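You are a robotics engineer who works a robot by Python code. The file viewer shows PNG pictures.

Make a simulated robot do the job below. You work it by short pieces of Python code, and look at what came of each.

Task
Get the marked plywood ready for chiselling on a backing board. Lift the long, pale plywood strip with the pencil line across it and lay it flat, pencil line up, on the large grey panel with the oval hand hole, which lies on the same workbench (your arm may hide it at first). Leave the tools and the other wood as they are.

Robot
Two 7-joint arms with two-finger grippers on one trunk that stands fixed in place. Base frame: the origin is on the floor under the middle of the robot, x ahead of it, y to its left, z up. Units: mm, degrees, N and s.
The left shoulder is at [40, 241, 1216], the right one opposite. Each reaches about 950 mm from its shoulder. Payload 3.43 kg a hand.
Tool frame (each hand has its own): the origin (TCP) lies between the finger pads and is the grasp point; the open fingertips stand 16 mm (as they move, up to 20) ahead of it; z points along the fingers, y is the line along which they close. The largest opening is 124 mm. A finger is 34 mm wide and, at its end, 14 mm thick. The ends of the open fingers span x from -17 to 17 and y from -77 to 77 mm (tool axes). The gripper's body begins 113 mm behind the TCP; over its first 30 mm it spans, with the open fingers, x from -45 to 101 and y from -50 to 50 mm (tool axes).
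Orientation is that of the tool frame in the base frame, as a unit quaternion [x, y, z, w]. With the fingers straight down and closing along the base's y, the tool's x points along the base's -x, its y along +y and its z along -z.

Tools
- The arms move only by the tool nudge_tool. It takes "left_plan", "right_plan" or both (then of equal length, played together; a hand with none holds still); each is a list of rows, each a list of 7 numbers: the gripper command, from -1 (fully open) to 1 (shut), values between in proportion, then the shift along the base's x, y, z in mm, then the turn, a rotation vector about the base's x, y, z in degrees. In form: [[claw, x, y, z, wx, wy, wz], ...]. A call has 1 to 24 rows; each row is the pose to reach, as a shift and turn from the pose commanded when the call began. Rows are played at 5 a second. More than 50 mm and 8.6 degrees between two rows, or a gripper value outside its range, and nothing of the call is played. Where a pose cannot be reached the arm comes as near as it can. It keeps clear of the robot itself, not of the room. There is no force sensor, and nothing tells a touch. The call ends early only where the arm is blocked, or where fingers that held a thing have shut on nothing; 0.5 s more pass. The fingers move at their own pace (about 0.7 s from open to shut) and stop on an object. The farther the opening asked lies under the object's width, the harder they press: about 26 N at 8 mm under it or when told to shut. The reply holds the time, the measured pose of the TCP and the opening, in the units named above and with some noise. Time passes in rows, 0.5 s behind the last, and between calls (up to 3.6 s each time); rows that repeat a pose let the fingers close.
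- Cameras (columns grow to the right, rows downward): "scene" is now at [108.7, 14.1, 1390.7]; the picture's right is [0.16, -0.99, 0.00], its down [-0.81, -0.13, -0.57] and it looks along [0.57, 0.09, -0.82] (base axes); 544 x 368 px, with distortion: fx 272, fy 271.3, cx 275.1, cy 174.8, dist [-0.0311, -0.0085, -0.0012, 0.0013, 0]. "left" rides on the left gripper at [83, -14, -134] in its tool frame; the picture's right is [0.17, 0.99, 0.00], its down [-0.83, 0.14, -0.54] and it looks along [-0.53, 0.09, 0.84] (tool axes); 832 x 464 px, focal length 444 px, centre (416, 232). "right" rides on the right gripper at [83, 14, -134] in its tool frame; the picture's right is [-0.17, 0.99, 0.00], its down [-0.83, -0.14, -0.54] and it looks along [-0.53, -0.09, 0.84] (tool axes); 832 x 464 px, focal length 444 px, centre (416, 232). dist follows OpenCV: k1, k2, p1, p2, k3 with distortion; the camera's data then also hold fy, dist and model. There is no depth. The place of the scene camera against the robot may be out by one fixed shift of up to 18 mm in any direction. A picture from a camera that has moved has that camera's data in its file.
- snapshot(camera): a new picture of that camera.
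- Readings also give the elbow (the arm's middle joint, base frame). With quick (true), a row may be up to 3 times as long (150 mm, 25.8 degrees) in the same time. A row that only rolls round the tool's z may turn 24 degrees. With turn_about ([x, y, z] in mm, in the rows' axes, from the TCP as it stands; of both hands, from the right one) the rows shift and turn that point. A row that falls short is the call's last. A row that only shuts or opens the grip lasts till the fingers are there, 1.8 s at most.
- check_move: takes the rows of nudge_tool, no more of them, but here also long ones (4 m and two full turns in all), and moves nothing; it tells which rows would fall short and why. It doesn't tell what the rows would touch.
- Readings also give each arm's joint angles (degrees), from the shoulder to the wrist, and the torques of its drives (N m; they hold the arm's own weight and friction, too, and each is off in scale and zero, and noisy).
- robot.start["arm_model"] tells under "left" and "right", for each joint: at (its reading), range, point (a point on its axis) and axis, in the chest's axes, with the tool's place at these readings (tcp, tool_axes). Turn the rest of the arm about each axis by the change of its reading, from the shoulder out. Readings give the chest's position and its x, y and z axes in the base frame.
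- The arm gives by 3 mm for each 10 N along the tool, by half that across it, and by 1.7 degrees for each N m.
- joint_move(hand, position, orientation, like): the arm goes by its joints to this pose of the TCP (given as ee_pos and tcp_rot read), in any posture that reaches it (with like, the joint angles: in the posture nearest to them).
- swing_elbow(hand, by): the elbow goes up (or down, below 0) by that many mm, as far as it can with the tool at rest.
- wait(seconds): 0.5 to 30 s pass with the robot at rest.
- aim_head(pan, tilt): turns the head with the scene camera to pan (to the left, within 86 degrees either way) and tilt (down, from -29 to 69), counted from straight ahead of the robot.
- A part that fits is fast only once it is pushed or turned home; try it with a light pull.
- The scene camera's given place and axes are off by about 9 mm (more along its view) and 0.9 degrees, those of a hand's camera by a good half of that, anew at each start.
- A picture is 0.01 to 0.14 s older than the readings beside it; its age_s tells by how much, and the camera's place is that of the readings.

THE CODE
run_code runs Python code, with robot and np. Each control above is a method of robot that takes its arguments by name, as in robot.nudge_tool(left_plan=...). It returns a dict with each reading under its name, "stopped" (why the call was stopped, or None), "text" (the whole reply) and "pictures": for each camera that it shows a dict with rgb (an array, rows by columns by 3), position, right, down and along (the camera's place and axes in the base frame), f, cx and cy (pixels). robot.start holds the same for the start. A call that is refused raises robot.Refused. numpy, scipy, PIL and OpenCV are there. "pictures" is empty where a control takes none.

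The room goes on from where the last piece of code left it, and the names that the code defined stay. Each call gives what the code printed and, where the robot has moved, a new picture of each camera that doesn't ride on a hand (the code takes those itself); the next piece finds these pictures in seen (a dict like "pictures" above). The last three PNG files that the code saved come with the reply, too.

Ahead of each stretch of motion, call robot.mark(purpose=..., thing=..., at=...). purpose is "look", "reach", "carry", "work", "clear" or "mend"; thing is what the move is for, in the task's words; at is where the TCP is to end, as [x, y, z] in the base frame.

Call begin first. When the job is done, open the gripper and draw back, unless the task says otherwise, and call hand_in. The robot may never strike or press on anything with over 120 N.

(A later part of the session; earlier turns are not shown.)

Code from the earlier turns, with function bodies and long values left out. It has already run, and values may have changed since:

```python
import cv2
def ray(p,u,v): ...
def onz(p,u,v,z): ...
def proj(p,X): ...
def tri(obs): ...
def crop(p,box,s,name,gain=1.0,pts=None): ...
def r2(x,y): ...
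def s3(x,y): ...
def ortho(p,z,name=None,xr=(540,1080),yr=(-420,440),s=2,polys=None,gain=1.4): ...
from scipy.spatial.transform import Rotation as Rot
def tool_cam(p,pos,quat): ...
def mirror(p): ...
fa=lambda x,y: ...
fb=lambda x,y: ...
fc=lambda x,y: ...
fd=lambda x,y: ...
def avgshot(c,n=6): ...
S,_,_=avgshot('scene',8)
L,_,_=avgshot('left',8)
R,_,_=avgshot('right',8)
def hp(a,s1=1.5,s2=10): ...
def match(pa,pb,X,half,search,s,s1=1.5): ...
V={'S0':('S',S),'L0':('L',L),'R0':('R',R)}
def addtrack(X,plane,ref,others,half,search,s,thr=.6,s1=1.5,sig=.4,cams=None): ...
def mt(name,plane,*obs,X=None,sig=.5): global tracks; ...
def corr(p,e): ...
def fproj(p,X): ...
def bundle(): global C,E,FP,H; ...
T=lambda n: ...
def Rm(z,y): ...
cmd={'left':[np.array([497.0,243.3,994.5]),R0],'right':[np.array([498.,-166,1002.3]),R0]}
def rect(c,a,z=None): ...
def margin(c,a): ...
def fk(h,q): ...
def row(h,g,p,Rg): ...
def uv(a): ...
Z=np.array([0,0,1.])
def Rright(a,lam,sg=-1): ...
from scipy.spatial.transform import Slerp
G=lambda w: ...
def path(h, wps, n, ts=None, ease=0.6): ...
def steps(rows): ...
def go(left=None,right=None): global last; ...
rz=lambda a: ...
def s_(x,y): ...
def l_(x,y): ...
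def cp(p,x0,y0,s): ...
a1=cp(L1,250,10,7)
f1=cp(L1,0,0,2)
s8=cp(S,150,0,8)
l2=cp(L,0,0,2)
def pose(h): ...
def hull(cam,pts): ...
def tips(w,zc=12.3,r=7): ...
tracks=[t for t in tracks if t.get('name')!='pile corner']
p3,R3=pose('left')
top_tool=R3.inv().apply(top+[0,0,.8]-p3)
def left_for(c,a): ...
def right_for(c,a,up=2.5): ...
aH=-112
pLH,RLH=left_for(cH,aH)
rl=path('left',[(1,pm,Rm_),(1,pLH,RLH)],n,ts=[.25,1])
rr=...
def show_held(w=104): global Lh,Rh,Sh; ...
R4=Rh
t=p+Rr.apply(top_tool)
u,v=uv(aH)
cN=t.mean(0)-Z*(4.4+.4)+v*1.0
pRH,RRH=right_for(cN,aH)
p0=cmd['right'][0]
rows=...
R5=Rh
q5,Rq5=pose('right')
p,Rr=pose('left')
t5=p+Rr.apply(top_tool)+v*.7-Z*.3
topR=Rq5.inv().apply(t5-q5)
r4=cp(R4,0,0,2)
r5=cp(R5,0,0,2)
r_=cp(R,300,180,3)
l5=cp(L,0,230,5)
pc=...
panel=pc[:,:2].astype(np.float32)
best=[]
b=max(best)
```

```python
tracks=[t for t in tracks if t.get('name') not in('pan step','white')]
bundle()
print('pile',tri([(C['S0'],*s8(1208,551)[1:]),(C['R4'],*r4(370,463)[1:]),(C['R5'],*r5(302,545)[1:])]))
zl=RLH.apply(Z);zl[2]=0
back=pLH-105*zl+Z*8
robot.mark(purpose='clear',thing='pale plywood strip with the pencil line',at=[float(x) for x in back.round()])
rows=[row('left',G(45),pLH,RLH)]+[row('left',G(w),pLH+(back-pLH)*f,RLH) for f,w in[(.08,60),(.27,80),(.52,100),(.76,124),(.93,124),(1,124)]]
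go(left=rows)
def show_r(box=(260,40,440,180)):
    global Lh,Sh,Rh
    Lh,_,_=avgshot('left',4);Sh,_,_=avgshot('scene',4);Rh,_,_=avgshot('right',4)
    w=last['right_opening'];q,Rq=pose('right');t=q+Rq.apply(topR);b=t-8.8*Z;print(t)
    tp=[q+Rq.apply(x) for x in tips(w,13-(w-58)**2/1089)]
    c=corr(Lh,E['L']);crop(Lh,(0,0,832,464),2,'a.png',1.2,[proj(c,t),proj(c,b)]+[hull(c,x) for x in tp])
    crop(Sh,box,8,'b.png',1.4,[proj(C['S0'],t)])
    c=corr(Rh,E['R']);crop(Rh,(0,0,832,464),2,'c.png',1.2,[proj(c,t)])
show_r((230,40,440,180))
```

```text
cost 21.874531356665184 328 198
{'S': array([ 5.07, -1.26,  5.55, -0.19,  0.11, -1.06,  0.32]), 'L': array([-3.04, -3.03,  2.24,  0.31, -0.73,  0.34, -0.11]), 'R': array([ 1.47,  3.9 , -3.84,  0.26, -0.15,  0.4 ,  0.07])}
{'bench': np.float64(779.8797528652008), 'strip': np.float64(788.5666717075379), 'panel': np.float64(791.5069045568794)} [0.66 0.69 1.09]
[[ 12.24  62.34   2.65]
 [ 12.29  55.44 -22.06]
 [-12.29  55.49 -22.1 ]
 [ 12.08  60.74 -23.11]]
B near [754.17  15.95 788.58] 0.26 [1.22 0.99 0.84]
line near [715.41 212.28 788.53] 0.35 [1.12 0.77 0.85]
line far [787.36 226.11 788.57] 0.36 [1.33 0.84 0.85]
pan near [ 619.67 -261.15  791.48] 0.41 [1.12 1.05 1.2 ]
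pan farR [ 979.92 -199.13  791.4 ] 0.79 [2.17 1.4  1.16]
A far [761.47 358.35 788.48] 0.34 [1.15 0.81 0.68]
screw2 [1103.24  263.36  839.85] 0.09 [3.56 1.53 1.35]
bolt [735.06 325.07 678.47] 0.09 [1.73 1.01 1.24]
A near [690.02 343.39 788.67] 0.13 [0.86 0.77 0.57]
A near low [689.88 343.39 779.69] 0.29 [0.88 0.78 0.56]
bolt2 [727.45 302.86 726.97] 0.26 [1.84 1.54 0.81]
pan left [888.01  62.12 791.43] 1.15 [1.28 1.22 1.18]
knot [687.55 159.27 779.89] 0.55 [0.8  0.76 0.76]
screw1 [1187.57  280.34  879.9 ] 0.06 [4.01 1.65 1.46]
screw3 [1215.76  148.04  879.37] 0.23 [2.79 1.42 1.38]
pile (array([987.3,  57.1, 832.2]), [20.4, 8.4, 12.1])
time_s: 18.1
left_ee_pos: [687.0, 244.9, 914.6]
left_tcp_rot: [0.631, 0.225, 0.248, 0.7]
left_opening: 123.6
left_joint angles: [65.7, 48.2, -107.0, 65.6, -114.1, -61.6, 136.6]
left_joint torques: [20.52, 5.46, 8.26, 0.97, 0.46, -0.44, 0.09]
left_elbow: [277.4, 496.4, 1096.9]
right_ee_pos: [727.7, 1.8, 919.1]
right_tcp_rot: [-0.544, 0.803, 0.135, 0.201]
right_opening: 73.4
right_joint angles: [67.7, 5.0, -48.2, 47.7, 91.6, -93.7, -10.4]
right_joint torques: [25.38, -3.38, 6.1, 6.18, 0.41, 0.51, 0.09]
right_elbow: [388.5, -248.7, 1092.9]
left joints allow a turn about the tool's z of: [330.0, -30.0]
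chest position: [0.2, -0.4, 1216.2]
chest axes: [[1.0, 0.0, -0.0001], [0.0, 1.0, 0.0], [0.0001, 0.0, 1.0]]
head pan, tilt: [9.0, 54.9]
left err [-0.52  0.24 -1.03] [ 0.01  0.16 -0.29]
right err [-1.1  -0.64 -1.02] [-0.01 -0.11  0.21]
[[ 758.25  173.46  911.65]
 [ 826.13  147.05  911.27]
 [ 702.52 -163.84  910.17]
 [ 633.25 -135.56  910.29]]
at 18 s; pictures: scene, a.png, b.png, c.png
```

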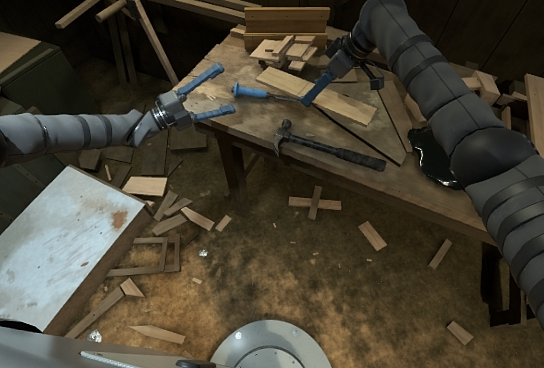

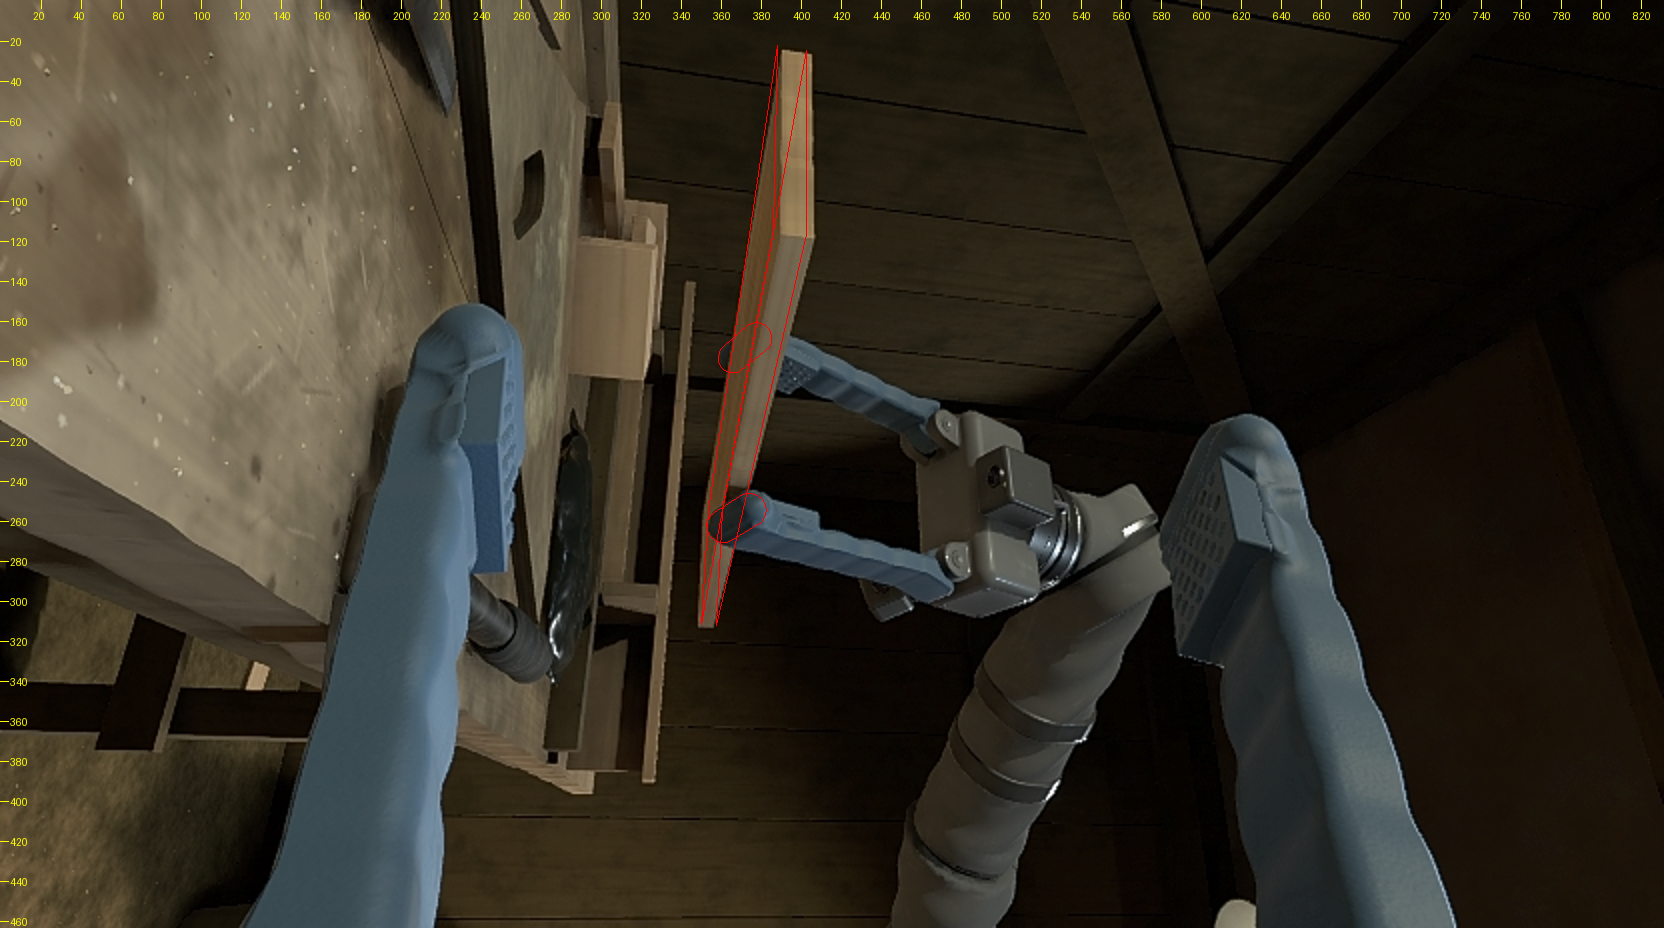

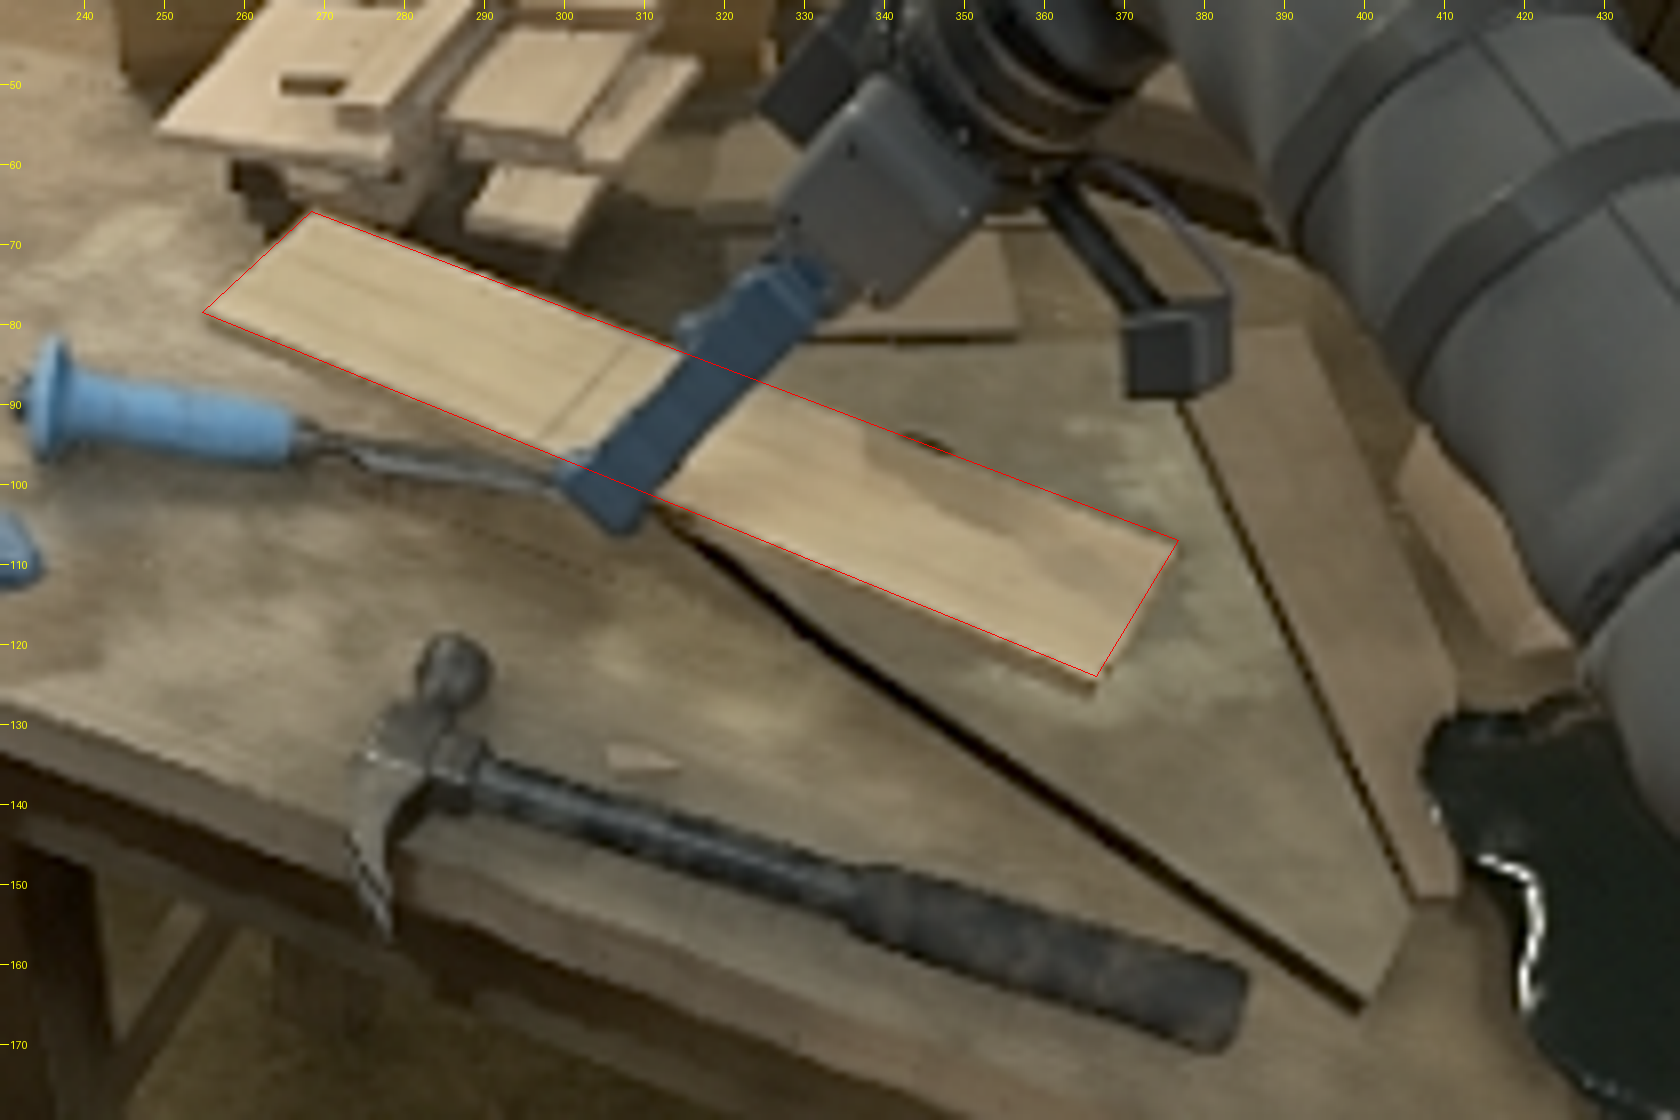

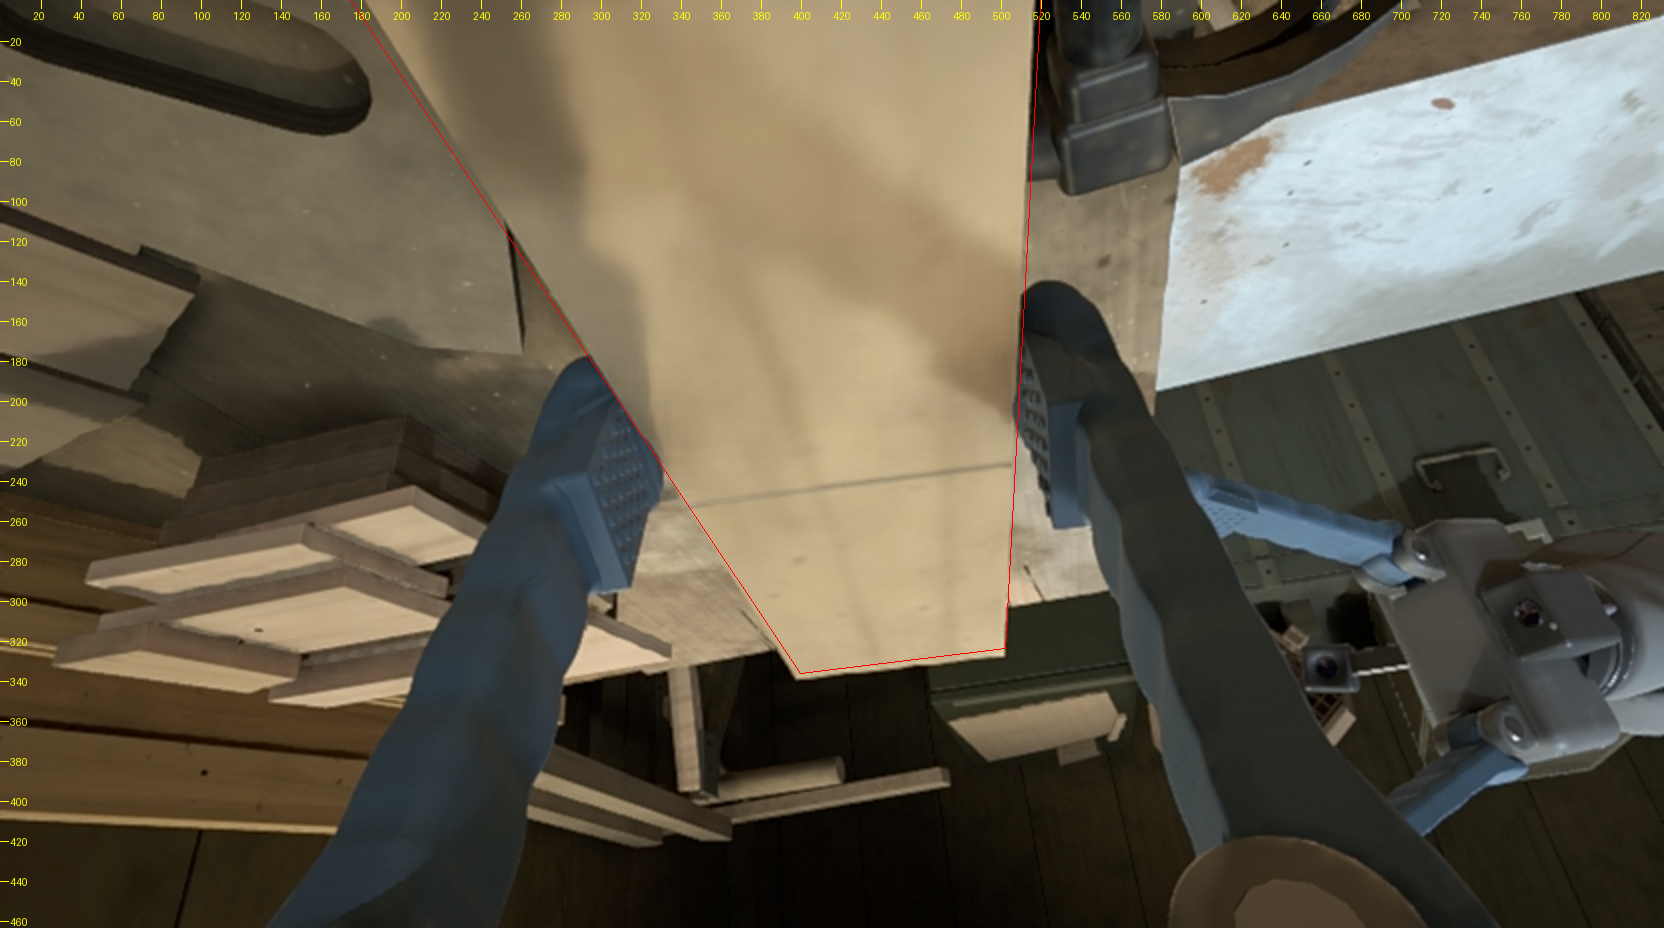

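```python
q,Rq=pose('right');t=q+Rq.apply(topR)+np.outer([2,2,-1.3,-1.3],Z);topR=Rq.inv().apply(t-q)
aN=np.degrees(np.arctan2(*((t[2]+t[3]-t[0]-t[1])[[1,0]])));tilt=np.degrees((t[0,2]+t[1,2]-t[2,2]-t[3,2])/2/333.5);print(aN,tilt)
d=rz(-130-aN)*Rot.from_rotvec(-tilt*uv(aN)[1],degrees=True)
RRF=d*Rq;cTop=np.array([793,-112,791.5+5.5+8.8]);pRF=cTop-RRF.apply(topR.mean(0));print(pRF,pRF+RRF.apply(topR))
p0=cmd['right'][0];mid=p0+(pRF-p0)*.85;mid[2]=pRF[2]+52
rows=path('right',[(1,mid,Slerp([0,1],Rot.concatenate([cmd['right'][1],RRF]))(.88)),(1,pRF+Z*16,RRF)],11,ts=[.72,1]);print(steps(rows))
ck=robot.check_move(right_plan=rows+[row('right',1,pRF-Z*3,RRF)])['text'];print(ck)
if ck.startswith('every'):
    robot.mark(purpose='carry',thing='pale plywood strip onto the grey panel',at=[float(x) for x in pRF.round()])
    go(right=rows);show_r()
```

```text
-111.85324726964011 0.7777010894924477
[ 789.76 -114.49  813.76] [[ 872.2    39.05  805.99]
 [ 928.48   -7.2   805.6 ]
 [ 714.16 -264.14  805.75]
 [ 657.15 -215.7   805.86]]
(np.float64(19.9), np.float64(2.6))
every row is in reach
time_s: 20.8
left_ee_pos: [687.2, 245.1, 914.5]
left_tcp_rot: [0.631, 0.225, 0.248, 0.7]
left_opening: 123.6
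left_joint angles: [65.7, 48.2, -107.0, 65.5, -114.1, -61.7, 136.8]
left_joint torques: [20.55, 4.95, 8.11, 1.07, 0.6, -0.43, 0.03]
left_elbow: [279.3, 492.9, 1097.3]
right_ee_pos: [789.5, -113.9, 830.2]
right_tcp_rot: [-0.41, 0.881, 0.1, 0.213]
right_opening: 73.4
right_joint angles: [69.7, 3.2, -45.2, 19.3, 83.0, -74.4, -24.4]
right_joint torques: [25.64, -2.57, 2.97, 6.41, 0.37, 0.57, 0.06]
right_elbow: [390.9, -238.6, 1107.7]
right joints allow a turn about the tool's z of: [190.0, -150.0]
chest position: [0.2, -0.4, 1216.2]
chest axes: [[1.0, 0.0, -0.0001], [0.0, 1.0, 0.0], [0.0001, 0.0, 1.0]]
head pan, tilt: [9.0, 54.9]
left err [-0.32  0.44 -1.13] [ 0.01  0.16 -0.29]
right err [-0.26  0.59  0.44] [ 0.1   0.17 -0.13]
[[ 872.25   39.47  822.46]
 [ 928.43   -6.9   821.82]
 [ 713.55 -263.37  822.14]
 [ 656.65 -214.8   822.51]]
at 21 s; pictures: scene, a.png, b.png, c.png
```

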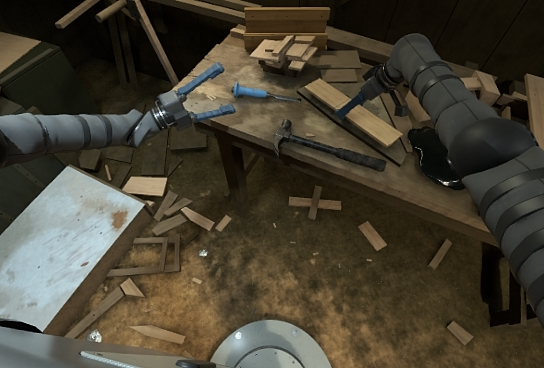

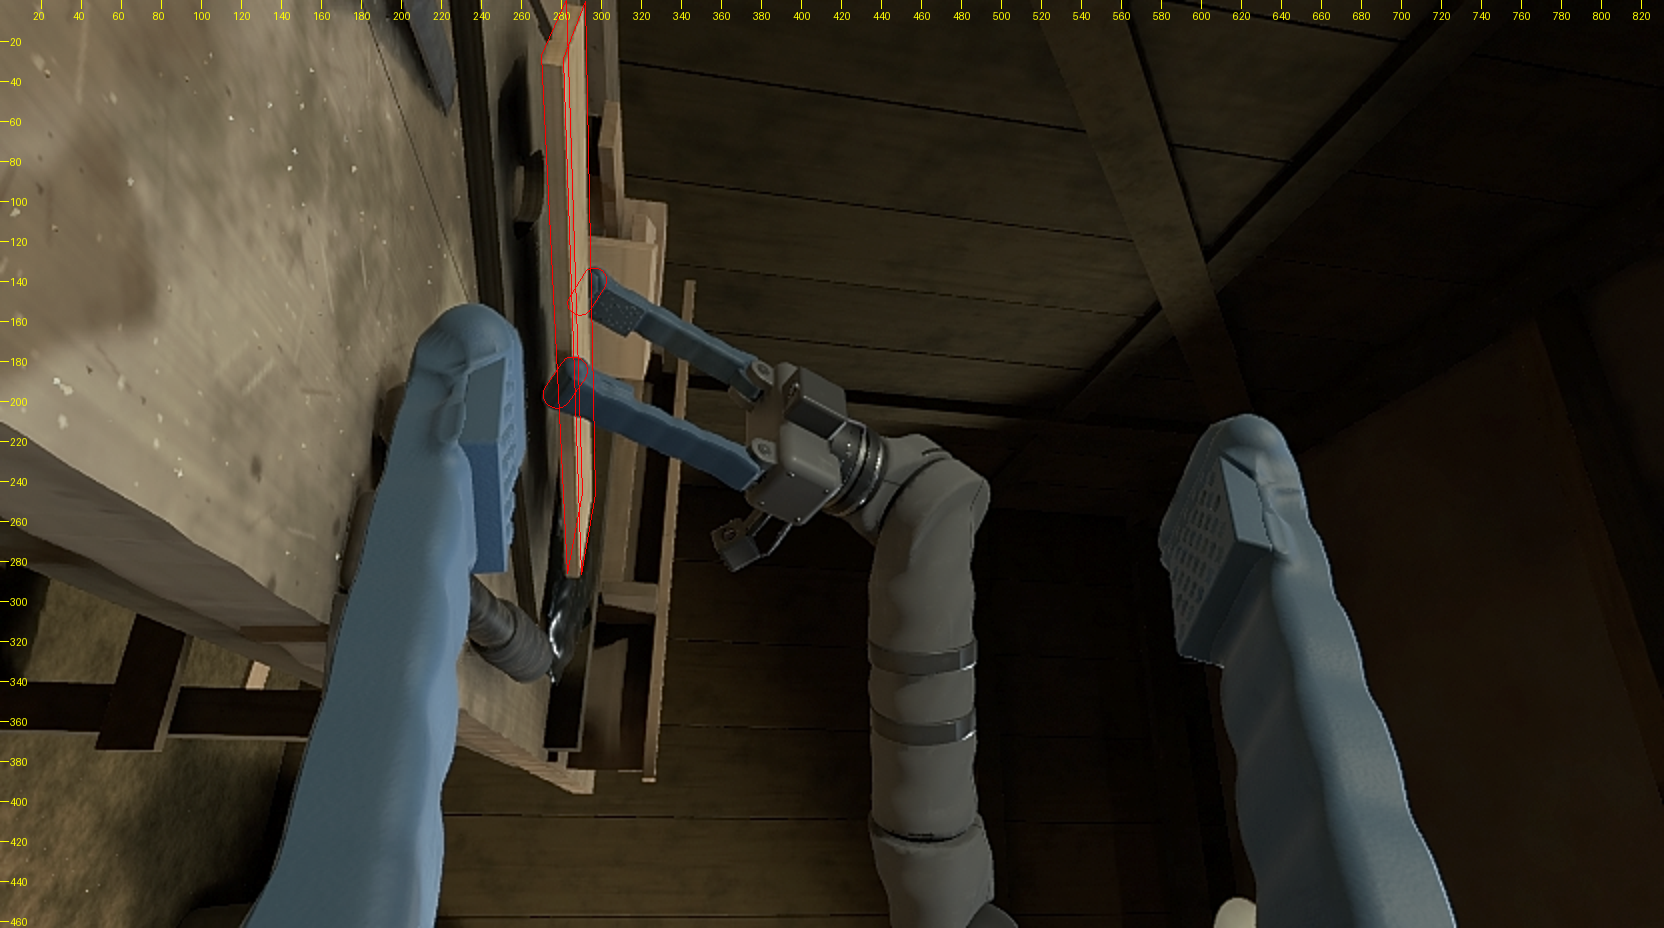

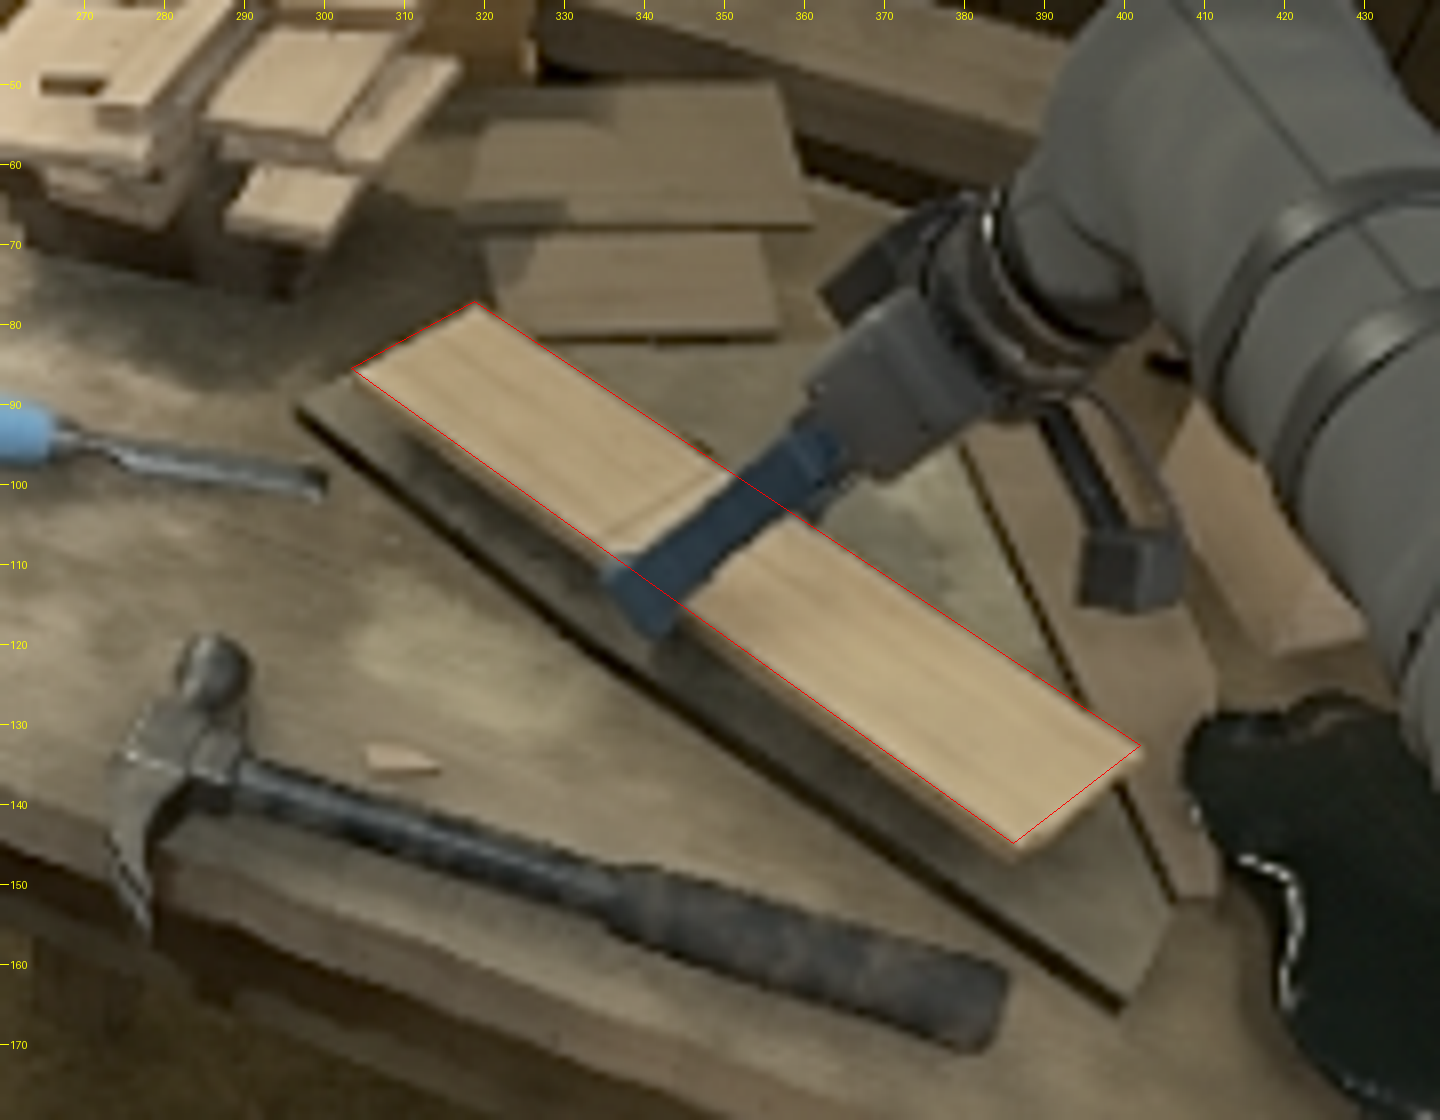

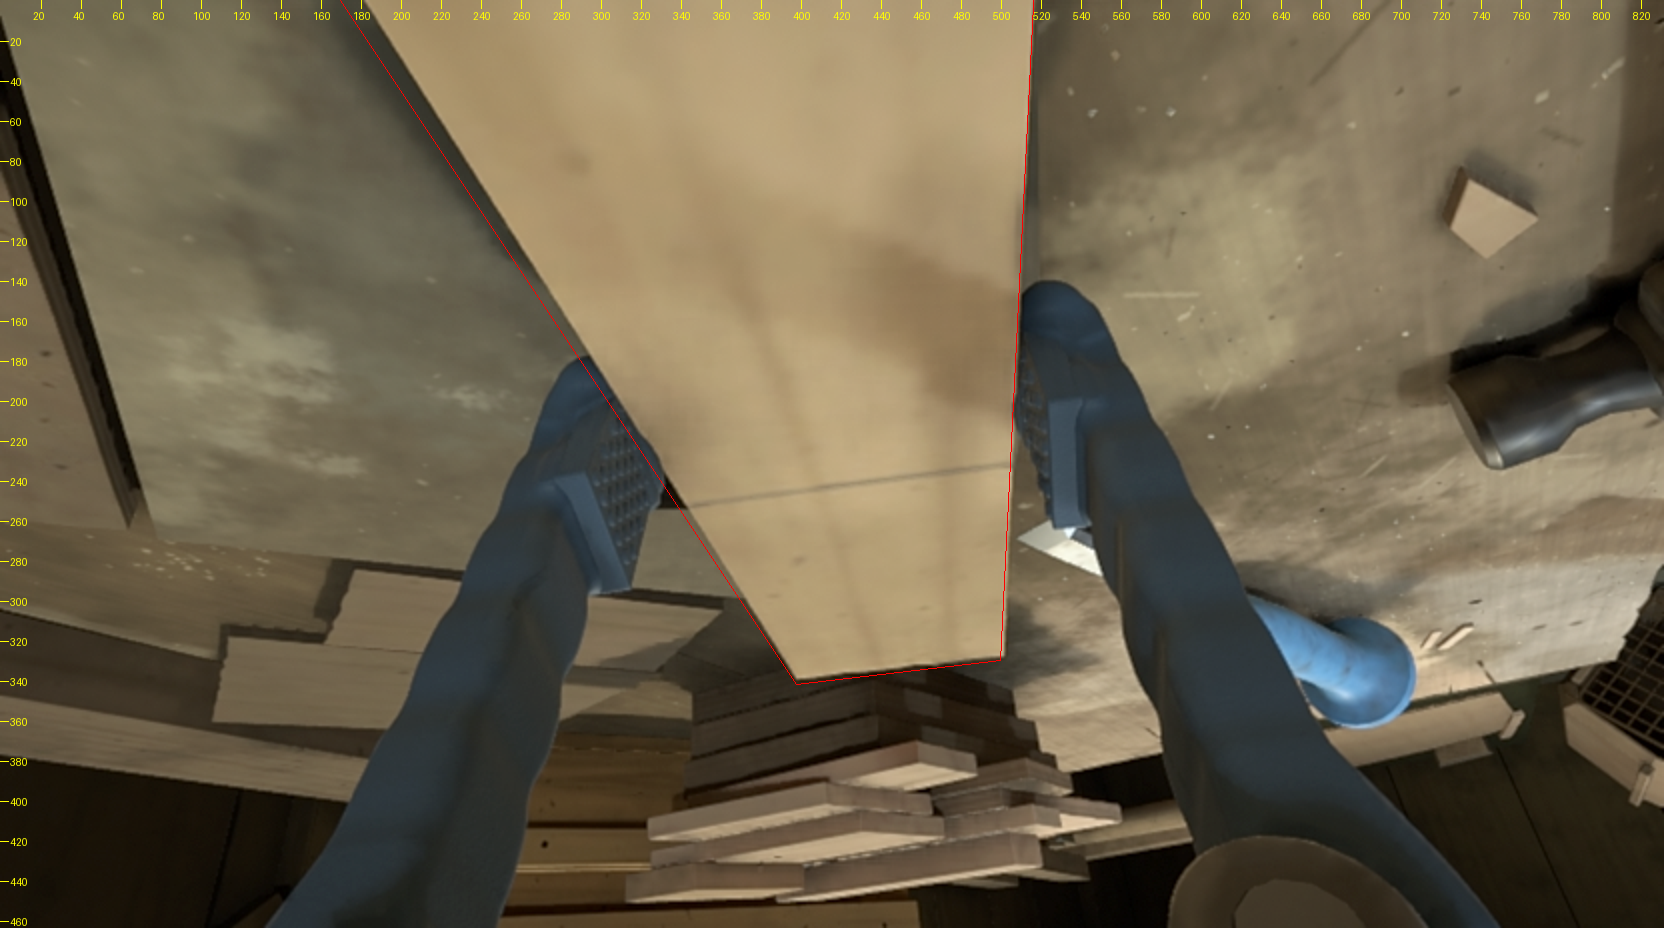

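```python
R6,L6=Rh,Lh;V['R6']=('R',R6);V['L6']=('L',L6)
r6=cp(R6,0,0,2)
mt('pan farR','panel',s_(1323,127),r_(456,795),l5(42,968),r6(158,539),sig=.7)
C['R6']=corr(R6,E['R'])
for X in[(868,-153),(915,-172),(885,-190)]: addtrack((*X,H['panel']),'panel','R0',['R6'],15,8,2,s1=2,cams=lambda n:C[n])
for X in[(724,-78),(742,-36)]: addtrack((*X,H['bench']),'bench','R0',['R6'],12,8,2,s1=2,cams=lambda n:C[n])
bundle()
pc=np.array([T('pan left'),onz(C['R5'],*r5(400,345)[1:],H['panel']),onz(C['R0'],*r_(812,712)[1:],H['panel']),T('pan farR'),onz(C['R0'],*r_(86,268)[1:],H['panel']),T('pan near'),onz(C['R0'],*r_(720,402)[1:],H['panel'])]);print(pc)
q,Rq=pose('right');t=q+Rq.apply(topR)
print([round(cv2.pointPolygonTest(pc[:,:2].astype(np.float32),(float(p[0]),float(p[1])),True),1) for p in t])
print('tips low',[ (q+Rq.apply(x))[:,2].min() for x in tips(73.4,12.8)])
crop(L6,(200,0,340,320),5,'a.png',1.8,[proj(C['L6'],pc)])
```

```text
(868, -153, np.float64(791.5069045568794)) [('R6', 0.49, [-1.4, -0.0])]
(915, -172, np.float64(791.5069045568794)) [('R6', 0.99, [-1.4, 0.3])]
(885, -190, np.float64(791.5069045568794)) [('R6', 0.99, [-1.4, 0.4])]
(724, -78, np.float64(779.8797528652008)) [('R6', 0.93, [-0.8, 0.4])]
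(742, -36, np.float64(779.8797528652008)) [('R6', 0.98, [-0.8, 0.3])]
cost 25.87067393918337 362 222
{'S': array([ 5.36, -1.67,  5.49, -0.24,  0.08, -1.06,  0.32]), 'L': array([-3.09, -2.82,  2.19,  0.36, -0.71,  0.34, -0.11]), 'R': array([ 1.46,  4.14, -3.89,  0.31, -0.14,  0.4 ,  0.09])}
{'bench': np.float64(779.8057002781073), 'strip': np.float64(788.490528180142), 'panel': np.float64(791.7226612562973)} [0.63 0.69 0.98]
[[ 12.23  62.31   2.48]
 [ 12.27  55.39 -22.24]
 [-12.28  55.44 -22.28]
 [ 12.05  60.71 -23.27]]
B near [753.81  16.2  788.5 ] 0.25 [1.13 0.92 0.84]
line near [715.1  212.42 788.46] 0.34 [1.06 0.73 0.85]
line far [786.96 226.27 788.5 ] 0.36 [1.25 0.79 0.85]
pan near [ 619.24 -260.76  791.69] 0.43 [1.08 0.9  1.09]
A far [761.12 358.49 788.39] 0.34 [1.08 0.76 0.67]
screw2 [1102.85  263.72  839.59] 0.05 [3.49 1.46 1.3 ]
bolt [734.59 325.26 678.54] 0.14 [1.66 0.97 1.22]
A near [689.72 343.5  788.61] 0.14 [0.78 0.73 0.57]
A near low [689.58 343.5  779.63] 0.28 [0.79 0.74 0.55]
bolt2 [727.08 303.07 727.  ] 0.3 [1.79 1.51 0.79]
pan left [887.62  62.03 791.62] 1.25 [1.21 1.14 1.08]
knot [687.32 159.46 779.8 ] 0.61 [0.75 0.7  0.74]
screw1 [1187.18  280.73  879.59] 0.01 [3.93 1.58 1.4 ]
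screw3 [1215.75  148.38  879.02] 0.24 [2.72 1.34 1.3 ]
pan farR [ 977.76 -196.68  792.13] 1.78 [1.84 0.98 1.03]
[[ 887.62   62.03  791.62]
 [ 918.57   32.88  791.72]
 [ 943.39  -42.46  791.72]
 [ 977.76 -196.68  792.13]
 [ 663.12 -280.37  791.72]
 [ 619.24 -260.76  791.69]
 [ 758.84  -76.45  791.72]]
[4.1, 3.1, 3.5, 2.1]
tips low [np.float64(807.1992165129959), np.float64(807.3338623319489)]
at 21 s; pictures: a.png
```

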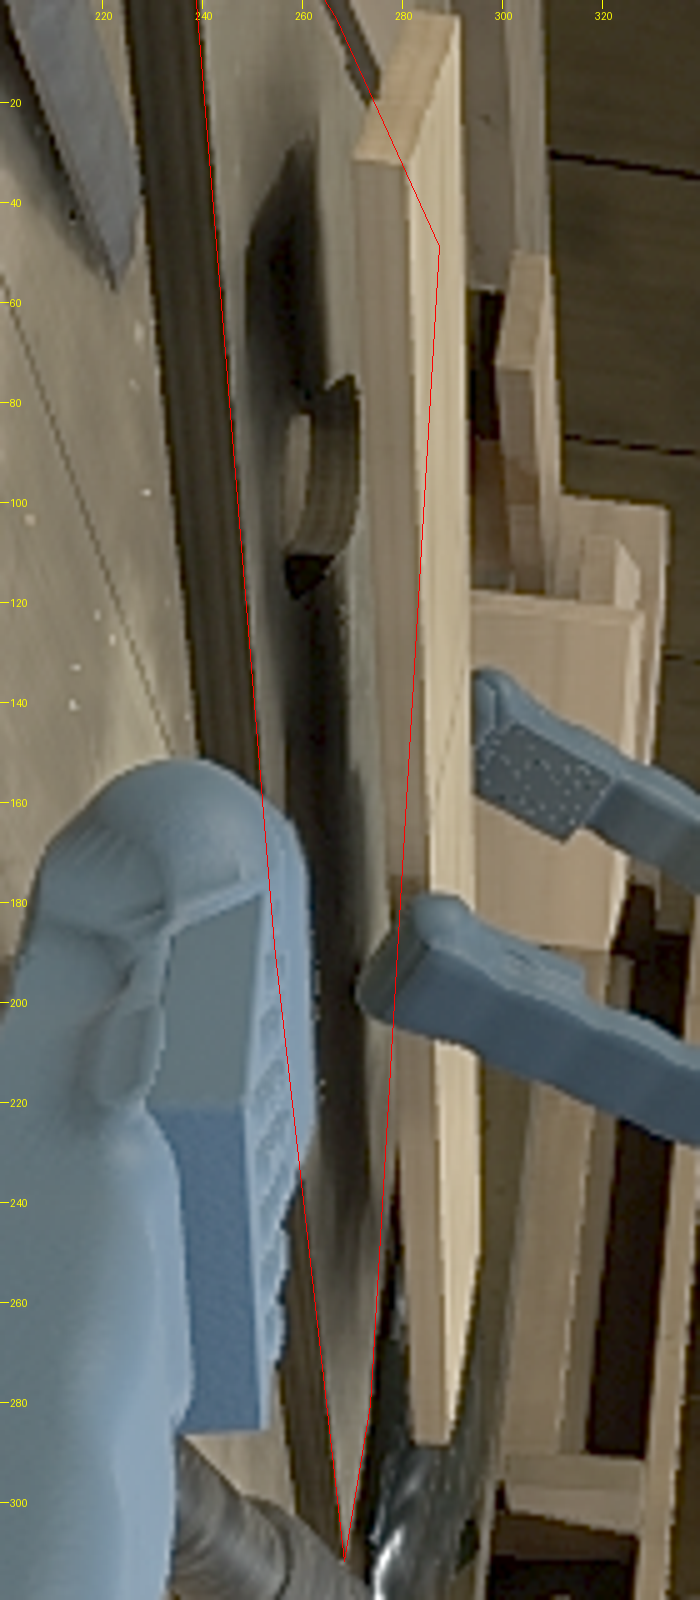

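```python
p0=cmd['right'][0].copy();pD=p0+np.array([.2,-.2,-14.6])
robot.mark(purpose='carry',thing='pale plywood strip onto the grey panel',at=[float(x) for x in pD.round()])
go(right=[row('right',1,p0+(pD-p0)*f,RRF) for f in(.3,.65,.9,1)])
robot.mark(purpose='clear',thing='pale plywood strip on the grey panel',at=[float(x) for x in pD.round()])
if last['stopped'] is None: go(right=[row('right',G(80),pD,RRF)])
show_r()
crop(Lh,(200,0,340,320),5,'a.png',1.8)
```

```text
time_s: 22.2
left_ee_pos: [687.1, 245.0, 914.6]
left_tcp_rot: [0.631, 0.225, 0.248, 0.7]
left_opening: 123.6
left_joint angles: [65.7, 48.2, -107.0, 65.4, -114.1, -61.7, 136.8]
left_joint torques: [21.01, 5.03, 8.22, 1.01, 0.61, -0.38, 0.07]
left_elbow: [279.3, 492.9, 1097.3]
right_ee_pos: [788.2, -113.8, 814.9]
right_tcp_rot: [-0.41, 0.881, 0.1, 0.215]
right_opening: 73.4
right_joint angles: [69.8, 1.8, -45.1, 15.2, 82.9, -71.6, -27.9]
right_joint torques: [25.41, -1.64, 3.03, 6.75, 0.43, 0.39, 0.07]
right_elbow: [392.9, -229.4, 1107.1]
right joints allow a turn about the tool's z of: [10.0, -10.0]
chest position: [0.1, -0.4, 1216.2]
chest axes: [[1.0, 0.0, 0.0], [0.0, 1.0, 0.0], [0.0, 0.0, 1.0]]
head pan, tilt: [9.0, 54.9]
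left err [-0.42  0.34 -1.03] [ 0.01  0.16 -0.29]
right err [-1.76  0.89 -0.26] [ 0.2  -0.03 -0.15]
time_s: 23.2
left_ee_pos: [687.1, 245.0, 914.6]
left_tcp_rot: [0.631, 0.225, 0.248, 0.7]
left_opening: 123.6
left_joint angles: [65.7, 48.2, -107.0, 65.4, -114.1, -61.7, 136.8]
left_joint torques: [20.8, 5.27, 8.29, 1.42, 0.53, -0.43, 0.03]
left_elbow: [279.3, 492.9, 1097.3]
right_ee_pos: [788.2, -113.8, 815.0]
right_tcp_rot: [-0.41, 0.881, 0.1, 0.215]
right_opening: 79.7
right_joint angles: [69.8, 1.8, -45.1, 15.2, 82.9, -71.6, -27.9]
right_joint torques: [24.76, -2.17, 2.62, 6.22, 0.35, 0.38, 0.03]
right_elbow: [392.9, -229.4, 1107.1]
right joints allow a turn about the tool's z of: [10.0, -10.0]
chest position: [0.1, -0.4, 1216.2]
chest axes: [[1.0, 0.0, 0.0], [0.0, 1.0, 0.0], [0.0, 0.0, 1.0]]
head pan, tilt: [9.0, 54.9]
left err [-0.42  0.34 -1.03] [ 0.01  0.16 -0.29]
right err [-1.76  0.89 -0.16] [ 0.2  -0.03 -0.15]
[[ 871.04   39.55  807.8 ]
 [ 927.2    -6.84  807.29]
 [ 712.22 -263.23  806.43]
 [ 655.33 -214.64  806.68]]
at 23 s; pictures: scene, b.png, c.png, a.png
```

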